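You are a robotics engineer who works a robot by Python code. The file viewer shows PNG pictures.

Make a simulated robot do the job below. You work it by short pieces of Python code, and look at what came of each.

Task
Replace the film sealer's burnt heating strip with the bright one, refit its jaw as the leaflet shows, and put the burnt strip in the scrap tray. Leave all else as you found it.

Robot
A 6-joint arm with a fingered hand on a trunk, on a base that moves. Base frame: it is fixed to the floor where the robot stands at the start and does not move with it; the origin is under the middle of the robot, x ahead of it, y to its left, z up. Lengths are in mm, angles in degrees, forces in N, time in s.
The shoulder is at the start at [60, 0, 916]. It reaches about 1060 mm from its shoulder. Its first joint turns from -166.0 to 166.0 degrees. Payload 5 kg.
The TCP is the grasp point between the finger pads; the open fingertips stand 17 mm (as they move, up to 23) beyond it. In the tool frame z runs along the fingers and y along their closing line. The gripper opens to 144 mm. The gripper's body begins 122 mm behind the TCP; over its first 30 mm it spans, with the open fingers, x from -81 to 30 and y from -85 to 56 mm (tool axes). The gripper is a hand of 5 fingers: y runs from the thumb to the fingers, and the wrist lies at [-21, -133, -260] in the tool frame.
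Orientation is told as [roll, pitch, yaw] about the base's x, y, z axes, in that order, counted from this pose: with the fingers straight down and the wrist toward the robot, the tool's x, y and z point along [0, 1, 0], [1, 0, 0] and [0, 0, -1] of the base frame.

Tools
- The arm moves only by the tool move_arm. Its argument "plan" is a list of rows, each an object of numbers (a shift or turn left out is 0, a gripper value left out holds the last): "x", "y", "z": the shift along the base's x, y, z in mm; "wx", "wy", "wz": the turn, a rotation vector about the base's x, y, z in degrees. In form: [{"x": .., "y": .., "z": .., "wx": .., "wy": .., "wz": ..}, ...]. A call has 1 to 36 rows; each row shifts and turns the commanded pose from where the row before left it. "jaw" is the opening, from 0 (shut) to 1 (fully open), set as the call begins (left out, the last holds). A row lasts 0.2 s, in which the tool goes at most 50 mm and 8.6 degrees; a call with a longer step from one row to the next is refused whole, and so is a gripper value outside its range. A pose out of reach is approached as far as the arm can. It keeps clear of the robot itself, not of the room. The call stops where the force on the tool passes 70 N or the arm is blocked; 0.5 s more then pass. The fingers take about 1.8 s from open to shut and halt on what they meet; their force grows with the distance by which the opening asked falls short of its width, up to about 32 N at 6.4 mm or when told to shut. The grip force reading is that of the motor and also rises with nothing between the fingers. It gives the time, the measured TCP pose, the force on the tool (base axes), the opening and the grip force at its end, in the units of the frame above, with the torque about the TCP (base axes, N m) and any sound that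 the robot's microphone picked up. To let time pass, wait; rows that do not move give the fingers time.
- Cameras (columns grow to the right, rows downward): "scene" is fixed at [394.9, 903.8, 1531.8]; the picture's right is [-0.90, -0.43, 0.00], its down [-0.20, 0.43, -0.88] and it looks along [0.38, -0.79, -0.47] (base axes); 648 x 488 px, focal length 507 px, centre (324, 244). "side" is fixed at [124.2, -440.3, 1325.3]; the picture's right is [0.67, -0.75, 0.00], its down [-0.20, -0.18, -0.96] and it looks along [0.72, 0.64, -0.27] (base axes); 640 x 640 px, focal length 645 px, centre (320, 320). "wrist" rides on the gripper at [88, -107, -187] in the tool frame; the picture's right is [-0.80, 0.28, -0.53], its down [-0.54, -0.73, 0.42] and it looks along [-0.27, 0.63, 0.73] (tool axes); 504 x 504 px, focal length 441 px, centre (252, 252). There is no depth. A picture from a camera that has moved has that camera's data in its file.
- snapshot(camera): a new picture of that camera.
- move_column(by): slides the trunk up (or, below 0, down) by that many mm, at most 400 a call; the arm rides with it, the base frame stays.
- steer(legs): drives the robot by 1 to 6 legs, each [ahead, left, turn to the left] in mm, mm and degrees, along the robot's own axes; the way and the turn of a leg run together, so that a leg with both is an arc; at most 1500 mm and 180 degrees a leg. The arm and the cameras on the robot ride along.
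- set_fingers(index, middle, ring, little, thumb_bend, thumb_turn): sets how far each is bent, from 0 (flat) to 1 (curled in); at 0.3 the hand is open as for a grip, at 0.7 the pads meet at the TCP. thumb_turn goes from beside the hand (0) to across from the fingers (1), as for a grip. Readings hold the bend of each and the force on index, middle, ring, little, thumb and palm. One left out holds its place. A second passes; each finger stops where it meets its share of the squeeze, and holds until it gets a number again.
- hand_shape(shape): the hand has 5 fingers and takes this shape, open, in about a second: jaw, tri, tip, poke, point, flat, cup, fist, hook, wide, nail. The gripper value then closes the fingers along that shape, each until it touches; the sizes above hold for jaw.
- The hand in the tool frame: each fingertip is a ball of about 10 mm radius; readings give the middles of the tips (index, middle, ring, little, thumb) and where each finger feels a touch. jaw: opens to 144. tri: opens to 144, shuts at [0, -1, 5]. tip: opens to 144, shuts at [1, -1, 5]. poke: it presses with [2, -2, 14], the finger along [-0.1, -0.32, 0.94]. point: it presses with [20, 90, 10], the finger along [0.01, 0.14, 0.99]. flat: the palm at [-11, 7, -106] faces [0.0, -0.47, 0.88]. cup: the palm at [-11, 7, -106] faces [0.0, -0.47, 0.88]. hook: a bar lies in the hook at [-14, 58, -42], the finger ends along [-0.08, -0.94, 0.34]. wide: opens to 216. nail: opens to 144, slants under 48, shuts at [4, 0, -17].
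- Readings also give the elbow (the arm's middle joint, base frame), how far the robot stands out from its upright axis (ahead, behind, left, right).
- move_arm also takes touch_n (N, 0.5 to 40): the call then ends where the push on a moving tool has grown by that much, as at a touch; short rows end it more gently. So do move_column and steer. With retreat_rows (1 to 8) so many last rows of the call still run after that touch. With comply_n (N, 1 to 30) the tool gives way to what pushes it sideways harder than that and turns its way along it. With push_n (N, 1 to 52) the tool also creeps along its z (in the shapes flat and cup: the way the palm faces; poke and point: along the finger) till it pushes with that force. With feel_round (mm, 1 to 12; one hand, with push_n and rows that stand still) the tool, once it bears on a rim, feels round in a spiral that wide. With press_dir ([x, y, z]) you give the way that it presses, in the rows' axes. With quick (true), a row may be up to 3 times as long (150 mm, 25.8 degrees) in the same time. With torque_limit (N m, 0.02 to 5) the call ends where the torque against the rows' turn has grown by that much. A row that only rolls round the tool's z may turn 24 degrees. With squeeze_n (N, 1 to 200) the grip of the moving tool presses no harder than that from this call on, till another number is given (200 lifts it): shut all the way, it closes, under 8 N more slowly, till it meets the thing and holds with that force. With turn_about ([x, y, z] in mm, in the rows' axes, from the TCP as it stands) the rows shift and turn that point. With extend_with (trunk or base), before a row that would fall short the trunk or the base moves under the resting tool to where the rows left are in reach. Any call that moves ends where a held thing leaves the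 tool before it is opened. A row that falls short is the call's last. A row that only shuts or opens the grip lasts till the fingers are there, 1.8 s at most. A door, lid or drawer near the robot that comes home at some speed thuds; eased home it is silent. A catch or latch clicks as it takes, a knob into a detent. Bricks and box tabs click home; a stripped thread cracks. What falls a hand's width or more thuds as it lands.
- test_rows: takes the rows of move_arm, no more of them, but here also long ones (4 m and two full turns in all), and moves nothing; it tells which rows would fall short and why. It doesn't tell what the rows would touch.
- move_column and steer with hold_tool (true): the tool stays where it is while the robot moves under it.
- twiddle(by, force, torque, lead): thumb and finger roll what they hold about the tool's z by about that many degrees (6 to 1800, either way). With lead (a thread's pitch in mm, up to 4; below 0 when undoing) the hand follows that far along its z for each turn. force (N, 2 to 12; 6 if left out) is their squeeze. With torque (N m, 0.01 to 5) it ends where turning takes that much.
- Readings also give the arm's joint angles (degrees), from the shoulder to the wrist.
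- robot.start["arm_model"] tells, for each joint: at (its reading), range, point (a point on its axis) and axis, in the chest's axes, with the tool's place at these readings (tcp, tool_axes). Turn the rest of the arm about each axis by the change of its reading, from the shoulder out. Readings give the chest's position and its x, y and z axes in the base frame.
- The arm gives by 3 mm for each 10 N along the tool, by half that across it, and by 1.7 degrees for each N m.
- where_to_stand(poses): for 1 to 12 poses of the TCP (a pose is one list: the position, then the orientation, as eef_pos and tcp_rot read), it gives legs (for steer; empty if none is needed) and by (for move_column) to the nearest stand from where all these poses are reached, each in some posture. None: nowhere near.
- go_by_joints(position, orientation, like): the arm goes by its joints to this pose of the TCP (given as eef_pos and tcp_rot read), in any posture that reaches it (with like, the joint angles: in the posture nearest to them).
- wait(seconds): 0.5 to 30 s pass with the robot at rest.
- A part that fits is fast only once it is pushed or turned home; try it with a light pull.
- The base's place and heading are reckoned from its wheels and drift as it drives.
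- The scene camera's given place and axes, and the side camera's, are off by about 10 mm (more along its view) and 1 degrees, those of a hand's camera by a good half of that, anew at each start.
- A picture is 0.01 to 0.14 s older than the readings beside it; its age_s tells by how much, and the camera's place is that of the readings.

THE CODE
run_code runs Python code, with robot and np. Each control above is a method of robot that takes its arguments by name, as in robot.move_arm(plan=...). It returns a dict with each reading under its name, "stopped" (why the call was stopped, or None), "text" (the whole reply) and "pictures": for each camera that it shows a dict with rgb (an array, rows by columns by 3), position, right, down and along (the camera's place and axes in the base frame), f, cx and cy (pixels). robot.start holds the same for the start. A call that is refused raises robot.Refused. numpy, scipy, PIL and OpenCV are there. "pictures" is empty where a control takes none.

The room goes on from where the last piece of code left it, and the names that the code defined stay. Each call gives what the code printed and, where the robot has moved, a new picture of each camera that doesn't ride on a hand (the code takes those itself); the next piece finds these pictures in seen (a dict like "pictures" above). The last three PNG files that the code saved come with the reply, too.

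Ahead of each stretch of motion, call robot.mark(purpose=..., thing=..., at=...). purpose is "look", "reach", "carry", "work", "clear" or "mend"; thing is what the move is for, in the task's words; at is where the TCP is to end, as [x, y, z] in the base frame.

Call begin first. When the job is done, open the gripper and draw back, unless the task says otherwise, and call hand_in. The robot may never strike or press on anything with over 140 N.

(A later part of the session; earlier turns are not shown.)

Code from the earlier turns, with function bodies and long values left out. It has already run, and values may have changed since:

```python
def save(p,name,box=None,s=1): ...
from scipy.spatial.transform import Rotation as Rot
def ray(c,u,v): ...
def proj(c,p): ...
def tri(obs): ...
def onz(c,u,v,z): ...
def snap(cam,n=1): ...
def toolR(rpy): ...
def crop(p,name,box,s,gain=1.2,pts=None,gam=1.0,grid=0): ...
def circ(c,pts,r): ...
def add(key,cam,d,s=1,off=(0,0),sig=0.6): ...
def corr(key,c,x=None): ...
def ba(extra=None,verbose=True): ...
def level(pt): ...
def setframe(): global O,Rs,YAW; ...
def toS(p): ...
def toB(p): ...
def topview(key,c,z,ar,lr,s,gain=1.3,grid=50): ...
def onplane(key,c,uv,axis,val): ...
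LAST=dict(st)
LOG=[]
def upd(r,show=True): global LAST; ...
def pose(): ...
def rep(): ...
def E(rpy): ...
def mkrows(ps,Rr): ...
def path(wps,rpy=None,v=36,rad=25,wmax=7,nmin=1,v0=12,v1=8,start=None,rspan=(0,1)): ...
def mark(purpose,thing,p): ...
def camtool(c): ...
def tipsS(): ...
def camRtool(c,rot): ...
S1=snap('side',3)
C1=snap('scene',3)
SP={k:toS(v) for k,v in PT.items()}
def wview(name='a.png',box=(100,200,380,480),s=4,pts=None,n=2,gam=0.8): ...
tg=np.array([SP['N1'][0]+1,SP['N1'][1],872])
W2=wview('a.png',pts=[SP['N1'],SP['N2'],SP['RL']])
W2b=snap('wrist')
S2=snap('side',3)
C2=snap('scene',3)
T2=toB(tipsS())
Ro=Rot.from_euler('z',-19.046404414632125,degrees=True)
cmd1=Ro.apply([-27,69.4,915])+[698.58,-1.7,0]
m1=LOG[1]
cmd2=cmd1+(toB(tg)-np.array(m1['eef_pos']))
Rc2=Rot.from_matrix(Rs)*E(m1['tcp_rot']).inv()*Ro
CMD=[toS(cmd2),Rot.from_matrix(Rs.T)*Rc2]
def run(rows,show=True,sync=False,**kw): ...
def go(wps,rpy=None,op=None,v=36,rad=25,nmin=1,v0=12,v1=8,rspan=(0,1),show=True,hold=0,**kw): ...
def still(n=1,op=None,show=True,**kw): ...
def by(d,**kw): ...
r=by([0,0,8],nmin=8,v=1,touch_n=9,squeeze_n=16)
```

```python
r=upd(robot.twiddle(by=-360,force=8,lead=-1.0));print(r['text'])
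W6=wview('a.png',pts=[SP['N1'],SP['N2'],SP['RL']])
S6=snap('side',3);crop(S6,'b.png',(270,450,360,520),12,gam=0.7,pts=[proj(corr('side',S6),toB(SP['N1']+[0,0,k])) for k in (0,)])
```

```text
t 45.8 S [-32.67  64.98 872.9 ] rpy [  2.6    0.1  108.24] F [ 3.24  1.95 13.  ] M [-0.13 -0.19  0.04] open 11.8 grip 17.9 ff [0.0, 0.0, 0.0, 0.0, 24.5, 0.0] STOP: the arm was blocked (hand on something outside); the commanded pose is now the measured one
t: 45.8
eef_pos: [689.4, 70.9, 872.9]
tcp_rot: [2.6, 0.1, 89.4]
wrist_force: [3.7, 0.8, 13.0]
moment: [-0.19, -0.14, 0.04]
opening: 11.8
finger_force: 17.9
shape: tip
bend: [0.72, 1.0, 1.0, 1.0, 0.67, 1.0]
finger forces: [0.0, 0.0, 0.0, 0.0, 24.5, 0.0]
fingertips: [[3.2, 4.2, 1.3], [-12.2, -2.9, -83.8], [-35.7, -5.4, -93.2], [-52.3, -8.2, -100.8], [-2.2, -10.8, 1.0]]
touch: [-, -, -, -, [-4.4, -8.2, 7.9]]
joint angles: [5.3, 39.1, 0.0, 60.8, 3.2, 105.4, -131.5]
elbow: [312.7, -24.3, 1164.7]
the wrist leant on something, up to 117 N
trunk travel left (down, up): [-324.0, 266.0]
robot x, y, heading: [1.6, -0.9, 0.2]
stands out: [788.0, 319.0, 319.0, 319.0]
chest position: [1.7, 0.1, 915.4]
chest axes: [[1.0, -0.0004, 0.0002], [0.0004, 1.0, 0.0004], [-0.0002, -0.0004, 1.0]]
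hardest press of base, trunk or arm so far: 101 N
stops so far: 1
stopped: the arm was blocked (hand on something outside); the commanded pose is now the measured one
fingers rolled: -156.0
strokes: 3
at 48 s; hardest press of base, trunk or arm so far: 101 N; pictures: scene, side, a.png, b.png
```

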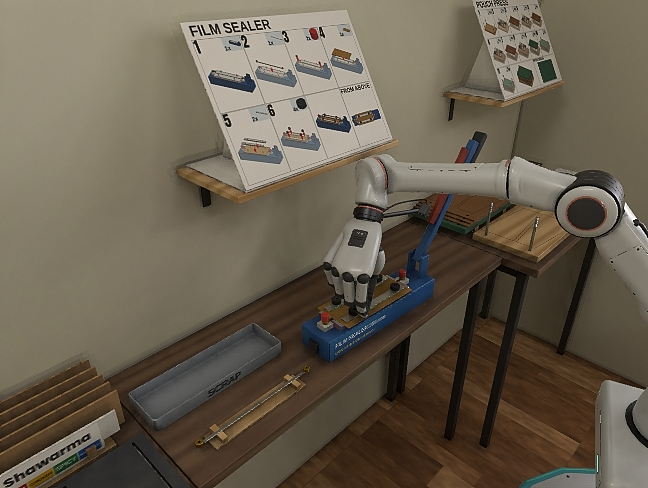

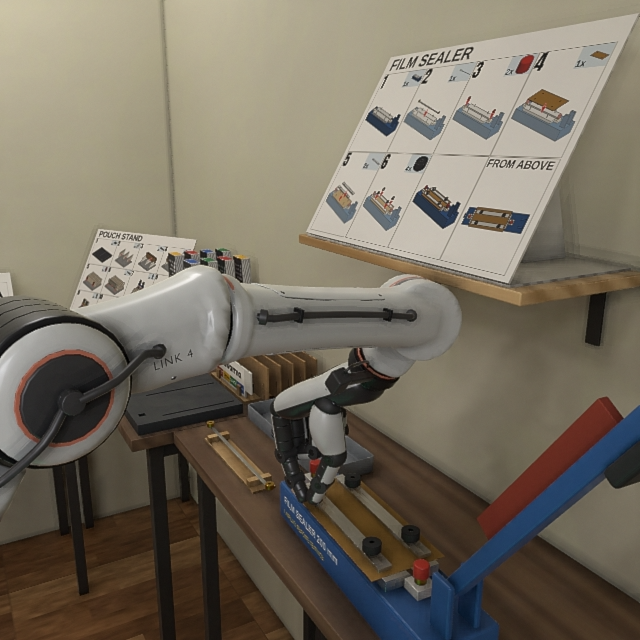

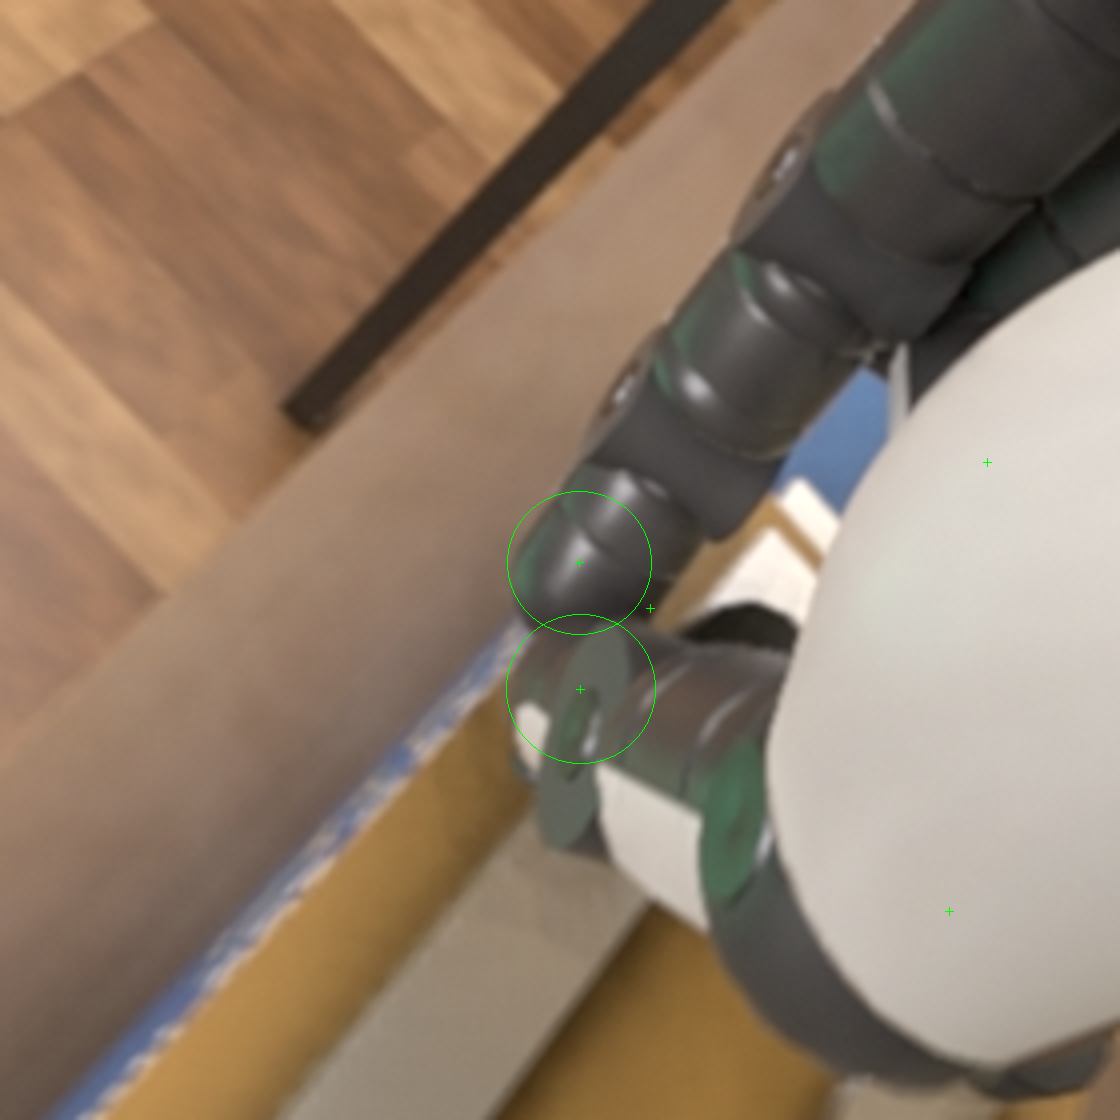

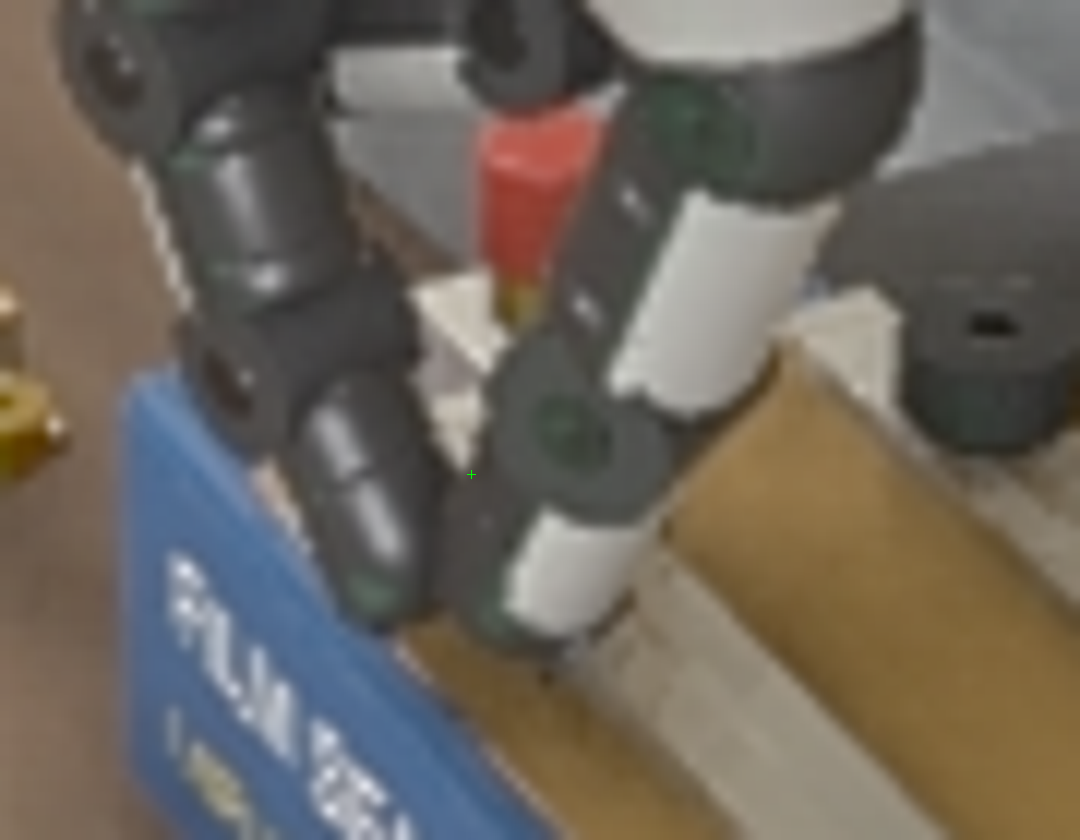

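```python
CMD[0],CMD[1]=pose()
mark('mend','black nut, front left',[-30,69,905])
p=CMD[0].copy()
rows=path([p+[-10,0,6]],rpy=[0,0,101],nmin=3,start=tuple(CMD))
rows2=path([[-42,66,900],[-30,69,905]],rpy=[0,0,0],start=(p+[-10,0,6],E([0,0,101])),v0=30,v1=30,rspan=(0,1))
print(len(rows),len(rows2)); print(robot.test_rows(plan=rows+rows2)['text'])
r=run(rows);print(r['text'])
if not r['stopped'] and np.linalg.norm(r['wrist_force'])<4:
    r=run(rows2,jaw=32/144);print(r['text'])
    W7=wview('a.png',box=(20,210,320,460),s=4.5,pts=[SP['N1'],SP['N2'],SP['RL']])
    S7=snap('side',3);crop(S7,'b.png',(250,430,470,630),6,gam=0.8)
    C7=snap('scene',3);crop(C7,'c.png',(290,230,450,380),7,gam=0.8)
```

```text
3 15
every row is in reach
fingertips at the last pose, as now bent (base frame): [[699.0, 77.0, 902.0], [687.0, 64.0, 988.0], [677.0, 43.0, 997.0], [670.0, 28.0, 1005.0], [684.0, 75.0, 903.0]]
t 48.5 S [-34.52  66.04 873.7 ] rpy [  3.     0.2  108.24] F [ 0.6  -0.53  5.5 ] M [-0.08 -0.08  0.03] open 10.4 grip 16.0 ff [0.0, 0.1, 0.1, 0.1, 0.1, 0.0] STOP: stopped in row 2: the held thing left the tool; the commanded pose is now the measured one
   cmd [-34.52  66.04 873.7 ] [  0.   0. 101.]
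t: 48.5
eef_pos: [688.0, 72.5, 873.7]
tcp_rot: [3.0, 0.2, 89.4]
wrist_force: [0.4, -0.7, 5.5]
moment: [-0.1, -0.05, 0.03]
opening: 10.4
finger_force: 16.0
shape: tip
bend: [0.72, 1.0, 1.0, 1.0, 0.67, 1.0]
finger forces: [0.0, 0.1, 0.1, 0.1, 0.1, 0.0]
fingertips: [[3.2, 3.7, 2.5], [-12.2, -2.9, -83.8], [-35.7, -5.4, -93.2], [-52.3, -8.2, -100.8], [-2.3, -11.3, 1.6]]
joint angles: [5.3, 38.9, 0.0, 61.1, 3.1, 105.6, -131.2]
elbow: [309.7, -24.2, 1165.7]
joints allow a turn about the tool's z of: [210.0, -30.0]
the wrist leant on something, up to 65 N
trunk travel left (down, up): [-324.0, 266.0]
robot x, y, heading: [1.4, -0.7, 0.2]
stands out: [788.0, 319.0, 319.0, 319.0]
chest position: [1.2, 0.6, 913.3]
chest axes: [[1.0, 0.0005, -0.0009], [-0.0005, 1.0, -0.0005], [0.0009, 0.0005, 1.0]]
hardest press of base, trunk or arm so far: 101 N
stops so far: 1
stopped in row 2: the held thing left the tool; the commanded pose is now the measured one
at 49 s; hardest press of base, trunk or arm so far: 101 N; pictures: scene, side
```

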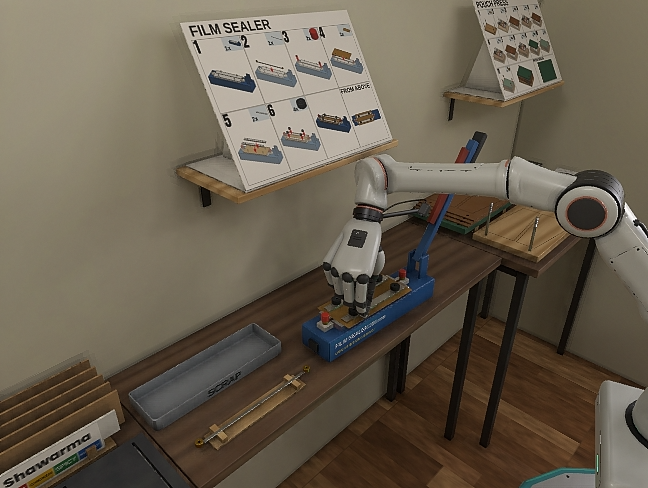

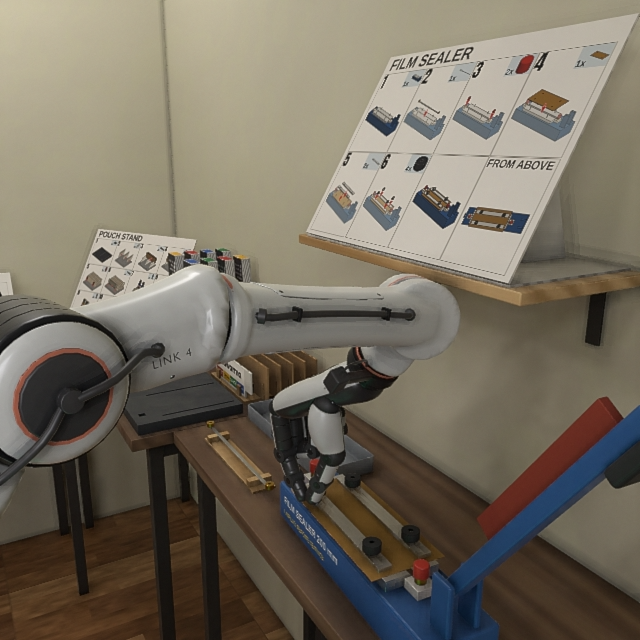

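```python
def run(rows,show=True,sync=False,**kw):
    r=robot.move_arm(plan=rows,**kw); upd(r,False)
    p,R=CMD
    for w in rows:
        p=p+np.array([w.get('x',0),w.get('y',0),w.get('z',0)])@Rs
        R=Rot.from_rotvec(np.array([w.get('wx',0),w.get('wy',0),w.get('wz',0)])@Rs,degrees=True)*R
    CMD[0],CMD[1]=p,R
    if r['stopped'] and 'measured one' in r['stopped']:
        CMD[0],CMD[1]=pose()
    elif r['stopped'] or sync or 'push_n' in kw:
        CMD[0]=p.copy();CMD[0][2]=pose()[0][2]
        if np.linalg.norm(CMD[0]-pose()[0])>2.5: CMD[0]=pose()[0]
    if show: rep();print('   cmd',CMD[0],CMD[1].as_euler('xyz',degrees=True))
    for ln in r['text'].split('\n'):
        if any(k in ln for k in ('leant','sound','heard','click','thud','short')): print('   !!',ln)
    return r
CMD[0],CMD[1]=pose()
p=CMD[0].copy()
rows=path([p+[-9,0,4]],rpy=[1,0,100],nmin=2,start=tuple(CMD))
rows2=path([[-42,66,900],[-30,69,905]],rpy=[0,0,0],start=(p+[-9,0,4],E([1,0,100])),v0=30,v1=30,rspan=(0,1))
r=run(rows+rows2);print(r['text'])
W7=wview('a.png',box=(20,210,320,460),s=4.5,pts=[SP['N1'],SP['N2'],SP['RL']])
S7=snap('side',3);crop(S7,'b.png',(250,430,470,630),6,gam=0.8)
C7=snap('scene',3);crop(C7,'c.png',(290,230,450,380),7,gam=0.8)
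```

```text
t 49.6 S [-39.01  62.19 875.6 ] rpy [  3.8    1.   108.14] F [-0.76  0.37  1.6 ] M [-0.14 -0.18  0.02] open 0.0 grip 16.0 ff [0.1, 0.1, 0.0, 0.1, 0.0, 0.1] STOP: stopped in row 1: the arm was blocked (hand on something outside); the commanded pose is now the measured one
   cmd [-39.01  62.19 875.6 ] [  3.8    1.   108.14]
   !! the wrist leant on something, up to 88 N
t: 49.6
eef_pos: [682.5, 70.3, 875.6]
tcp_rot: [3.8, 1.0, 89.3]
wrist_force: [-0.6, 0.6, 1.6]
moment: [-0.19, -0.13, 0.02]
opening: 0.0
finger_force: 16.0
shape: tip
bend: [0.68, 0.93, 0.95, 0.96, 0.7, 1.0]
finger forces: [0.1, 0.1, 0.0, 0.1, 0.0, 0.1]
fingertips: [[2.4, 7.7, 6.7], [-13.2, -5.8, -68.1], [-36.1, -8.9, -79.0], [-51.6, -11.0, -88.5], [-4.2, -8.0, 4.0]]
joint angles: [5.1, 37.8, 0.0, 62.1, 2.2, 105.8, -130.6]
elbow: [306.2, -19.9, 1172.9]
joints allow a turn about the tool's z of: [210.0, -30.0]
the wrist leant on something, up to 88 N
trunk travel left (down, up): [-324.0, 266.0]
robot x, y, heading: [1.9, -1.0, 0.2]
stands out: [786.0, 319.0, 319.0, 319.0]
chest position: [2.6, 0.3, 914.0]
chest axes: [[1.0, -0.0002, -0.0024], [0.0002, 1.0, -0.0001], [0.0024, 0.0001, 1.0]]
hardest press of base, trunk or arm so far: 101 N
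stops so far: 2
stopped in row 1: the arm was blocked (hand on something outside); the commanded pose is now the measured one
at 51 s; hardest press of base, trunk or arm so far: 101 N; pictures: scene, side, a.png, b.png, c.png
```

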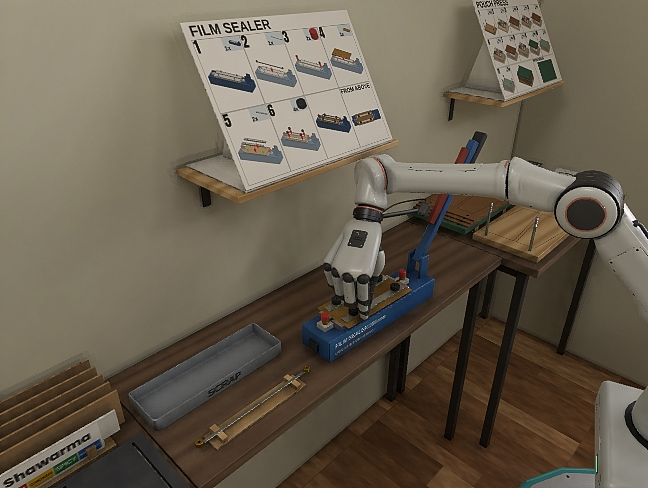

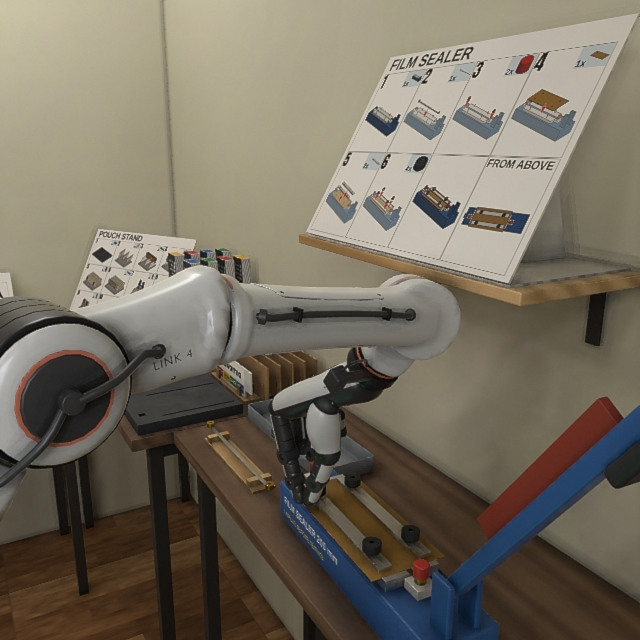

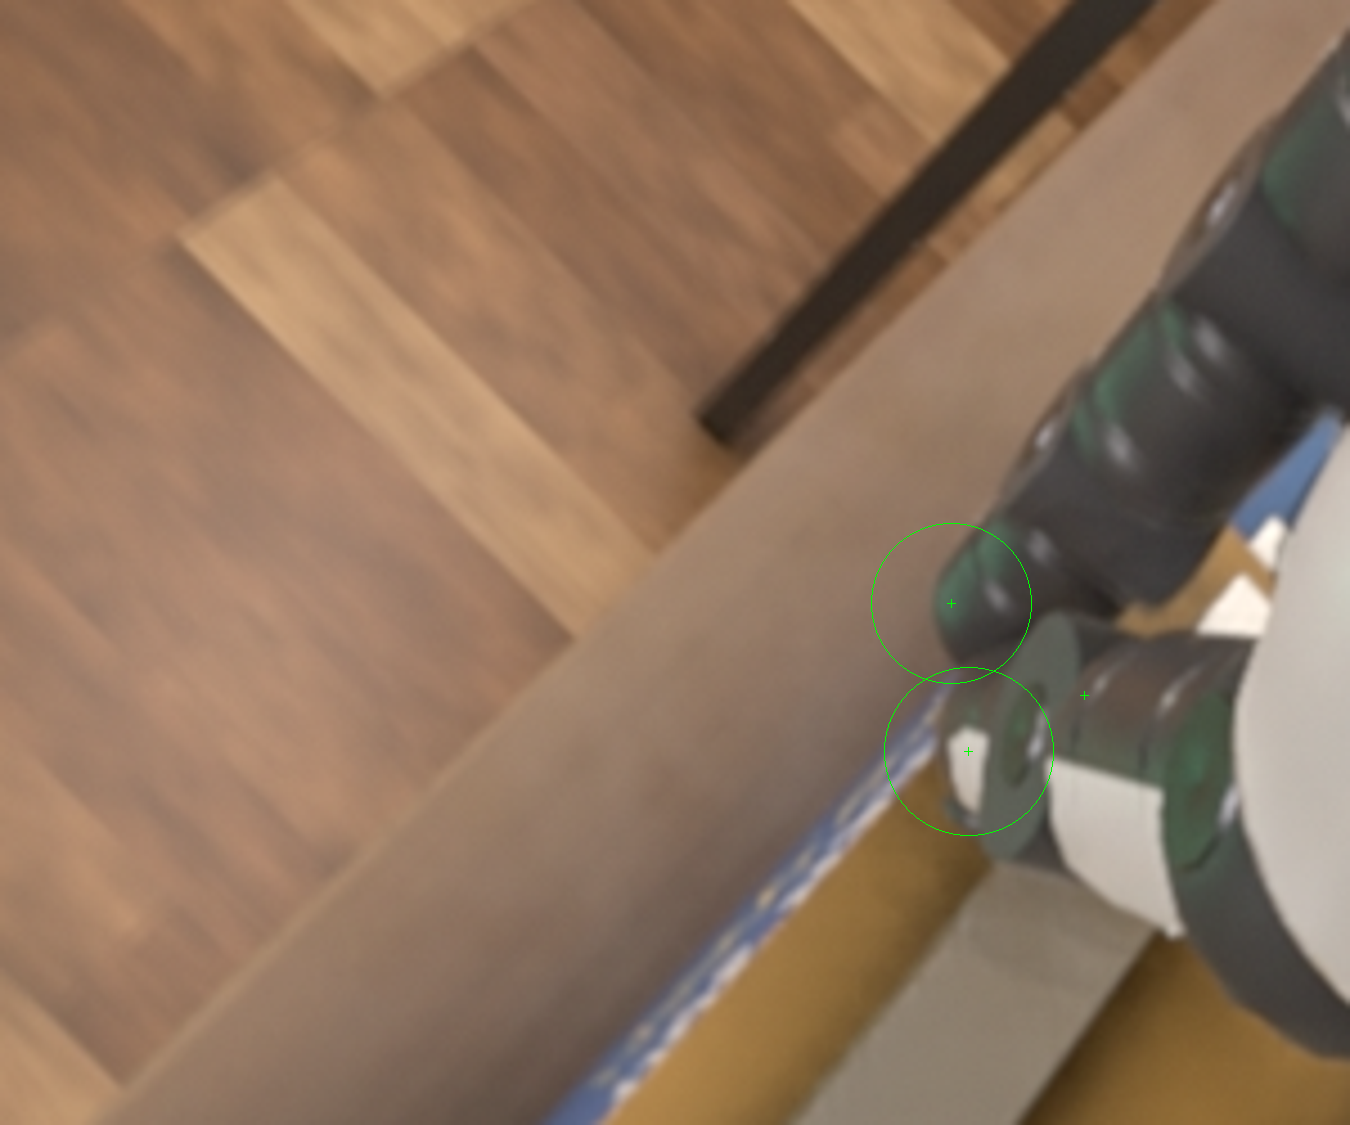

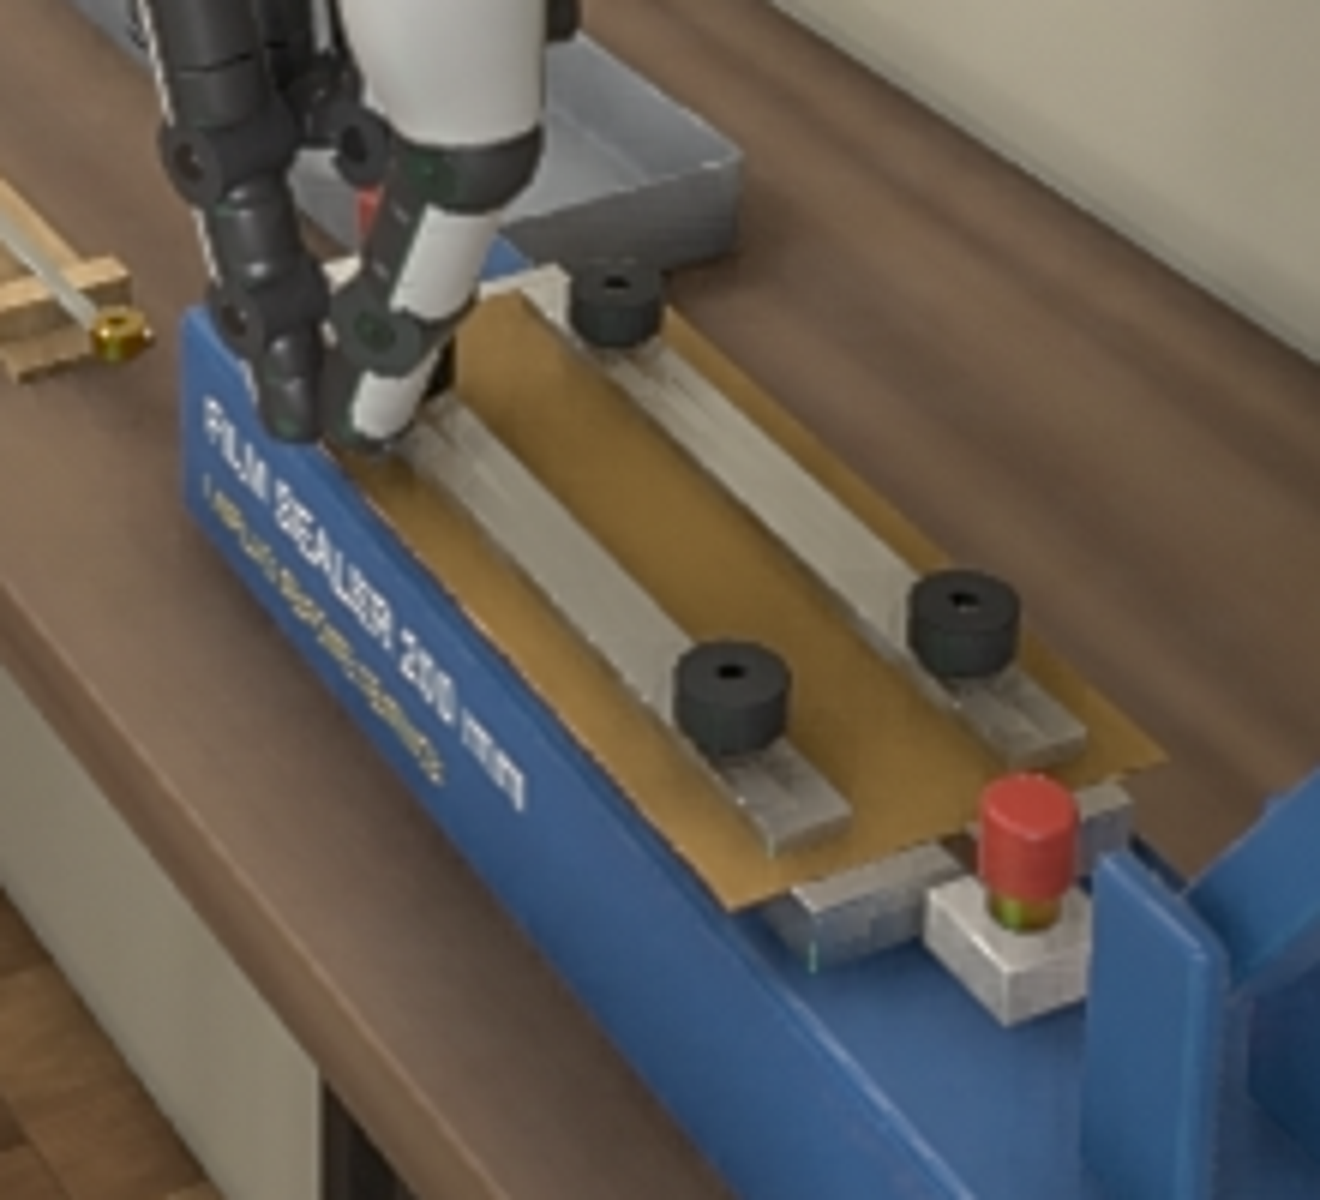

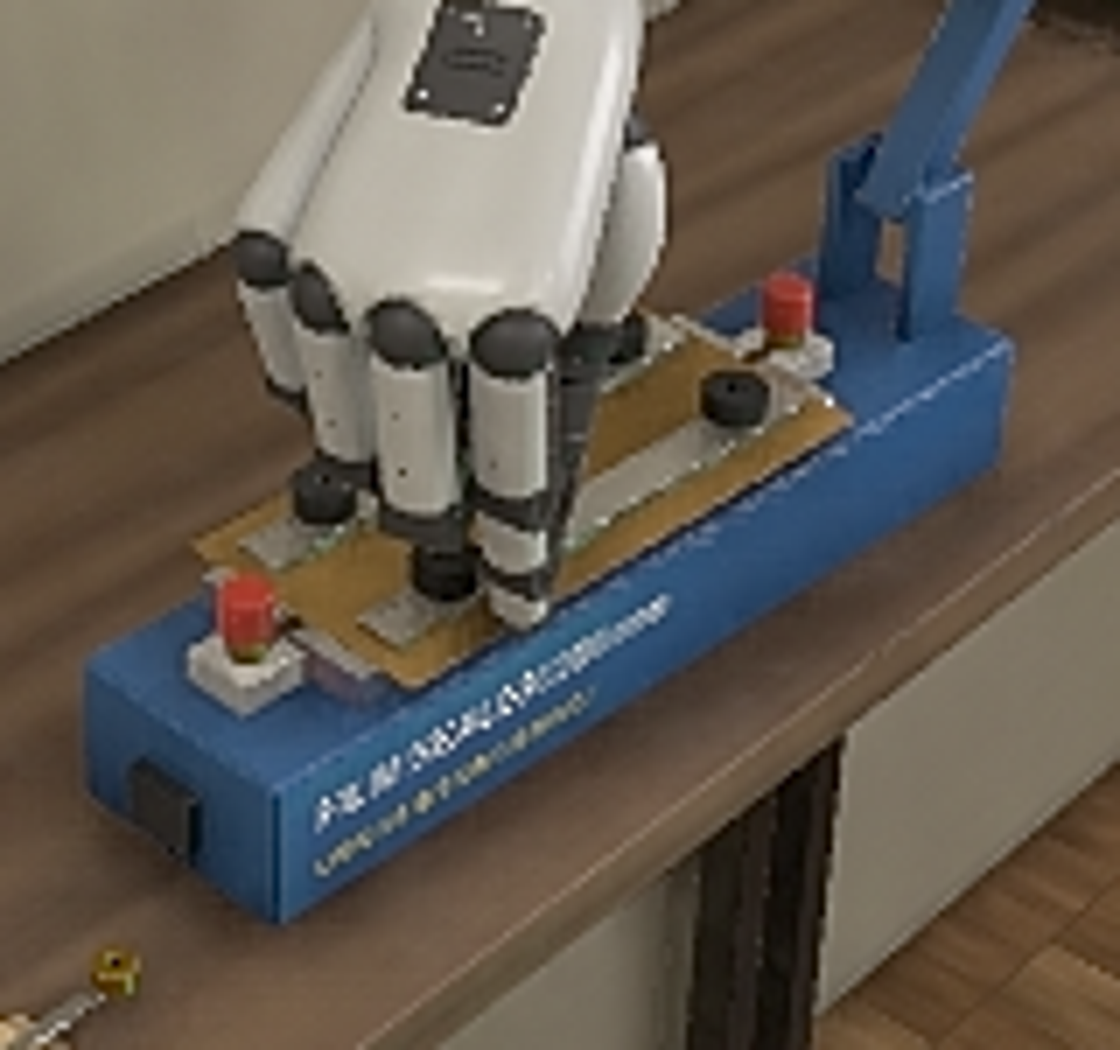

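```python
AM=robot.start['arm_model']
def fk(L):
    q=np.array(L['joint angles'])-np.array(AM['at']); R=np.eye(3);t=np.zeros(3);out=[]
    for i in range(7):
        p=np.array(AM['point'][i]);ax=np.array(AM['axis'][i])
        out.append((R@p+t,R@ax))
        if np.linalg.norm(ax)>0:
            Ri=Rot.from_rotvec(ax*q[i],degrees=True).as_matrix()
            t=R@(p-Ri@p)+t;R=R@Ri
    out.append((R@np.array(AM['tcp'])+t,np.zeros(3)))
    C=np.array(L['chest axes']).T;c=np.array(L['chest position'])
    return [(toS(C@p+c),(C@a)@Rs) for p,a in out]
for L in LOG[-4:]:
    f=fk(L); print(L['t'],'wrist',f[5][0],f[5][1],'fl',f[6][0],'tcp',f[7][0],'rd',toS(L['eef_pos']),'w2',toS(np.array(L['eef_pos'])+toolR(L['tcp_rot'])@[-21,-133,-260]))
f=fk(LAST)
crop(S7,'b.png',(330,230,540,400),6,gam=0.8,pts=[proj(corr('side',S7),toB(p)) for p in [f[5][0],f[5][0]+50*f[5][1],f[5][0]-50*f[5][1],f[6][0]]+[[76,l,1166] for l in range(-160,100,20)]])
crop(C7,'c.png',(320,120,440,240),9,gam=0.8,pts=[proj(corr('scene',C7),toB(p)) for p in [f[5][0],f[5][0]+50*f[5][1],f[5][0]-50*f[5][1],f[6][0]]+[[76,l,1166] for l in range(-160,100,20)]])
```

```text
10.6 wrist [-158.8    46.14 1132.33] [-0.11  0.71 -0.7 ] fl [-116.73   46.5  1076.41] tcp [-25.79  68.9  872.15] rd [-26.2   70.15 872.5 ] w2 [-159.11   47.7  1132.43]
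45.8 wrist [  41.73  -50.1  1133.91] [ 0.29  0.96 -0.04] fl [  26.02  -11.09 1077.98] tcp [-31.66  65.34 874.7 ] rd [-32.67  64.98 872.9 ] w2 [  39.93  -50.65 1131.91]
48.5 wrist [  40.2   -49.11 1131.24] [ 0.28  0.96 -0.04] fl [  24.14  -10.24 1075.3 ] tcp [-34.98  65.66 872.24] rd [-34.52  66.04 873.7 ] w2 [  39.66  -48.6  1132.71]
49.6 wrist [  36.88  -48.29 1136.36] [ 0.28  0.96 -0.05] fl [  20.64  -10.29 1079.89] tcp [-39.33  62.51 875.94] rd [-39.01  62.19 875.6 ] w2 [  37.27  -48.02 1135.92]
at 51 s; hardest press of base, trunk or arm so far: 101 N; pictures: b.png, c.png
```

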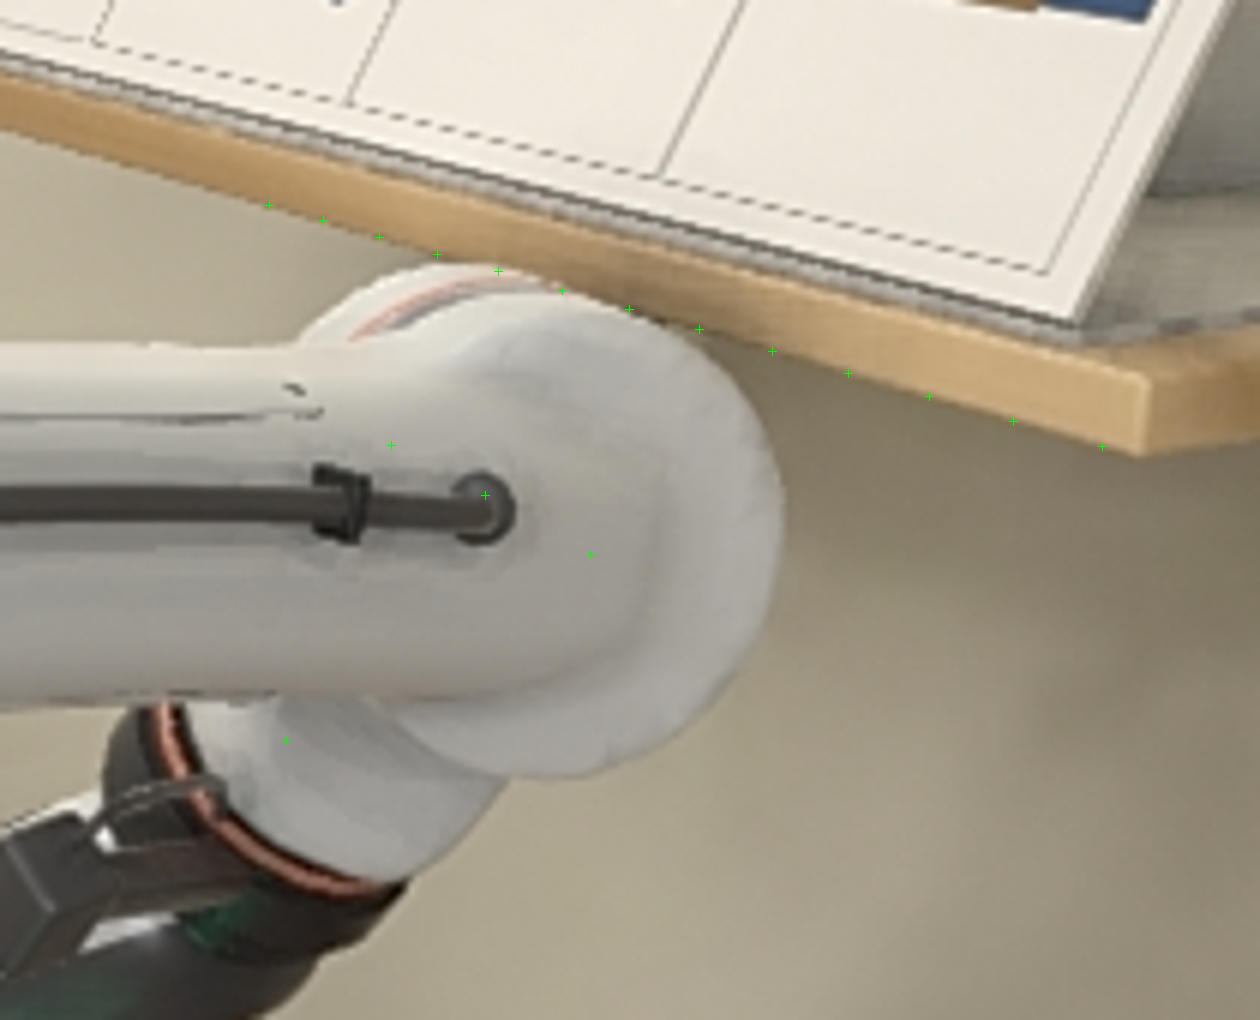

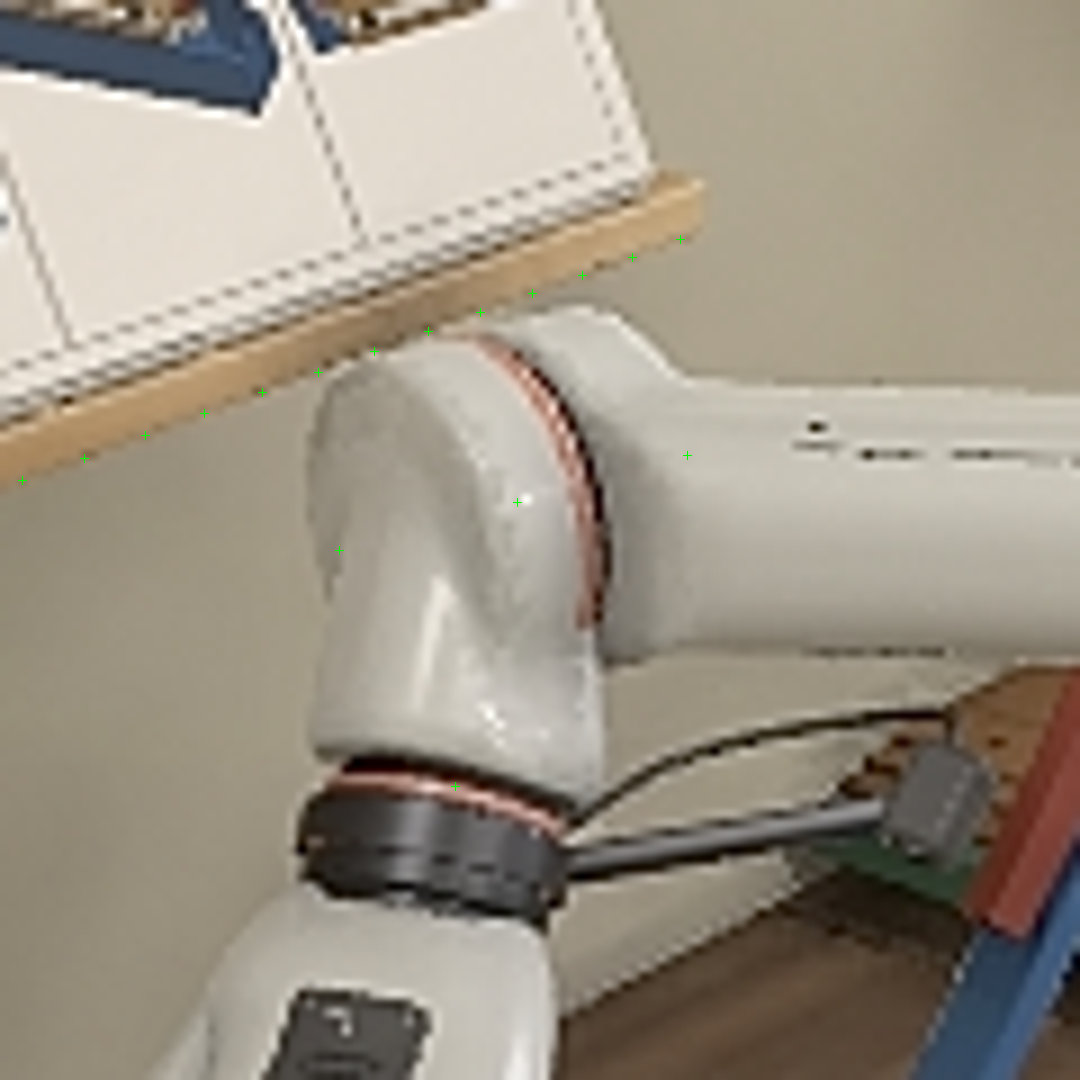

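```python
CMD[0],CMD[1]=pose()
p=CMD[0].copy()
ps=[p,p+[-2,0,-3],p+[-6,0,-6],p+[-12,0,-8],p+[-18,0,-8]]
r=run(mkrows(ps,[CMD[1]]*5));print(r['text']);print(fk(LAST)[5][0])
```

```text
t 52.5 S [-55.56  63.94 865.4 ] rpy [  3.5    0.3  108.24] F [ 0.28  0.41 -0.1 ] M [-0.03 -0.01 -0.03] open 0.0 grip 15.9 ff [0.1, 0.1, 0.1, 0.0, 0.0, 0.0] STOP: None
   cmd [-57.01  62.19 867.6 ] [  3.8    1.   108.14]
   !! the wrist leant on something, up to 23 N
t: 52.5
eef_pos: [667.4, 77.3, 865.4]
tcp_rot: [3.5, 0.3, 89.4]
wrist_force: [0.4, 0.3, -0.1]
moment: [-0.03, 0.0, -0.03]
opening: 0.0
finger_force: 15.9
shape: tip
bend: [0.7, 1.0, 1.0, 1.0, 0.7, 1.0]
finger forces: [0.1, 0.1, 0.1, 0.0, 0.0, 0.0]
fingertips: [[3.5, 4.6, 6.3], [-11.4, -3.4, -83.7], [-35.6, -6.7, -92.5], [-52.2, -7.9, -99.7], [-5.0, -6.7, 2.9]]
joint angles: [4.8, 35.3, 0.0, 67.6, 4.6, 102.5, -130.8]
elbow: [295.7, -20.0, 1182.2]
joints allow a turn about the tool's z of: [210.0, -30.0]
the wrist leant on something, up to 23 N
trunk travel left (down, up): [-324.0, 266.0]
robot x, y, heading: [1.4, -0.8, 0.2]
stands out: [771.0, 319.0, 319.0, 319.0]
chest position: [1.5, 0.3, 912.7]
chest axes: [[1.0, 0.0, -0.0015], [0.0, 1.0, -0.0004], [0.0015, 0.0004, 1.0]]
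hardest press of base, trunk or arm so far: 101 N
stops so far: 2
[  21.55  -48.47 1124.84]
at 53 s; hardest press of base, trunk or arm so far: 101 N; pictures: scene, side
```

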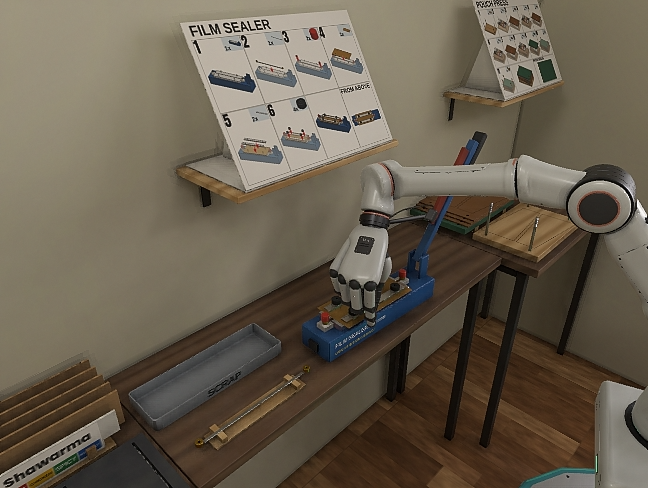

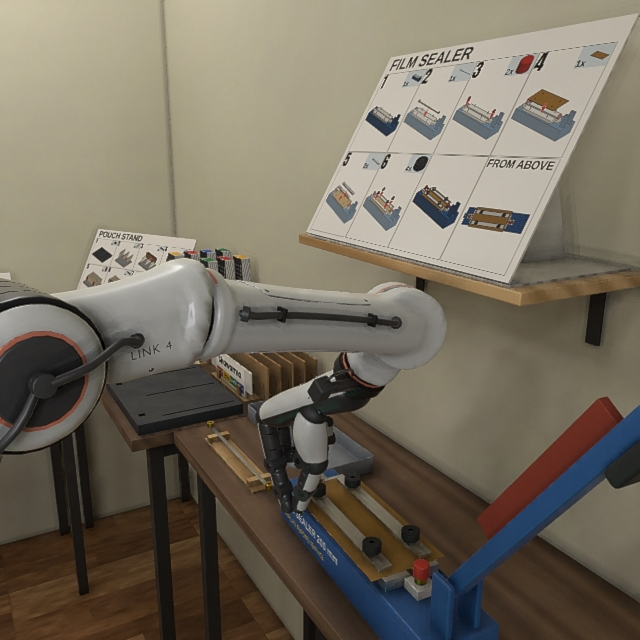

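```python
mark('mend','black nut, front left',[-13,69,908])
rows=path([[-60,64,880],[-50,67,904],[-13,69,908]],rpy=[0,0,0],start=tuple(CMD),v0=30,v1=30)
def wristpath(rows):
    p,R=CMD;out=[]
    for w in rows:
        p=p+np.array([w.get(k,0) for k in 'xyz'])@Rs;R=Rot.from_rotvec(np.array([w.get(k,0) for k in ('wx','wy','wz')])@Rs,degrees=True)*R
        out.append(p+R.apply([-133,-21,260]))
    return np.array(out)
def shelfgap(rows):
    w=wristpath(rows); return (np.hypot(np.maximum(76-w[:,0],0),np.maximum(1166-w[:,2],0))-50)
print(shelfgap(rows))
assert shelfgap(rows).min()>15
r=run(rows,jaw=32/144);print(r['text'])
W7=wview('a.png',box=(20,210,320,460),s=4.5,pts=[SP['N1'],SP['N2'],SP['RL']])
S7=snap('side',3);crop(S7,'b.png',(250,430,470,630),6,gam=0.8)
C7=snap('scene',3);crop(C7,'c.png',(290,230,450,380),7,gam=0.8)
```

```text
[ 27.83  41.34  55.47  69.98  84.68  99.22 112.93 125.3  136.41 146.19 154.56 161.44 166.73 170.3  172.03 172.  ]
t 56.7 S [-10.05  72.7  907.8 ] rpy [-0.4  -0.7   0.04] F [ 0.07 -0.51  0.7 ] M [-0.    0.01  0.01] open 31.6 grip 0.1 ff [0.0, 0.1, 0.0, 0.1, 0.0, 0.1] STOP: None
   cmd [-13.  69. 908.] [ 0.  0. -0.]
t: 56.7
eef_pos: [713.3, 70.9, 907.8]
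tcp_rot: [-0.4, -0.7, -18.8]
wrist_force: [-0.1, -0.5, 0.7]
moment: [0.0, 0.01, 0.01]
opening: 31.6
finger_force: 0.1
shape: tip
bend: [0.6, 0.93, 0.95, 0.96, 0.62, 1.0]
finger forces: [0.0, 0.1, 0.0, 0.1, 0.0, 0.1]
fingertips: [[-0.3, 25.6, 6.2], [-12.7, -4.4, -67.0], [-35.8, -10.8, -78.3], [-51.5, -12.1, -87.5], [0.2, -27.6, 5.0]]
joint angles: [-10.5, 13.5, 0.0, 93.4, -39.7, 49.4, 31.2]
elbow: [179.7, 24.9, 1250.8]
joints allow a turn about the tool's z of: [90.0, -130.0]
trunk travel left (down, up): [-324.0, 266.0]
robot x, y, heading: [1.4, -0.8, 0.2]
stands out: [777.0, 319.0, 319.0, 319.0]
chest position: [1.1, 0.6, 912.8]
chest axes: [[1.0, 0.0, -0.0011], [0.0, 1.0, -0.0007], [0.0011, 0.0007, 1.0]]
hardest press of base, trunk or arm so far: 101 N
stops so far: 2
at 57 s; hardest press of base, trunk or arm so far: 101 N; pictures: scene, side, a.png, b.png, c.png
```

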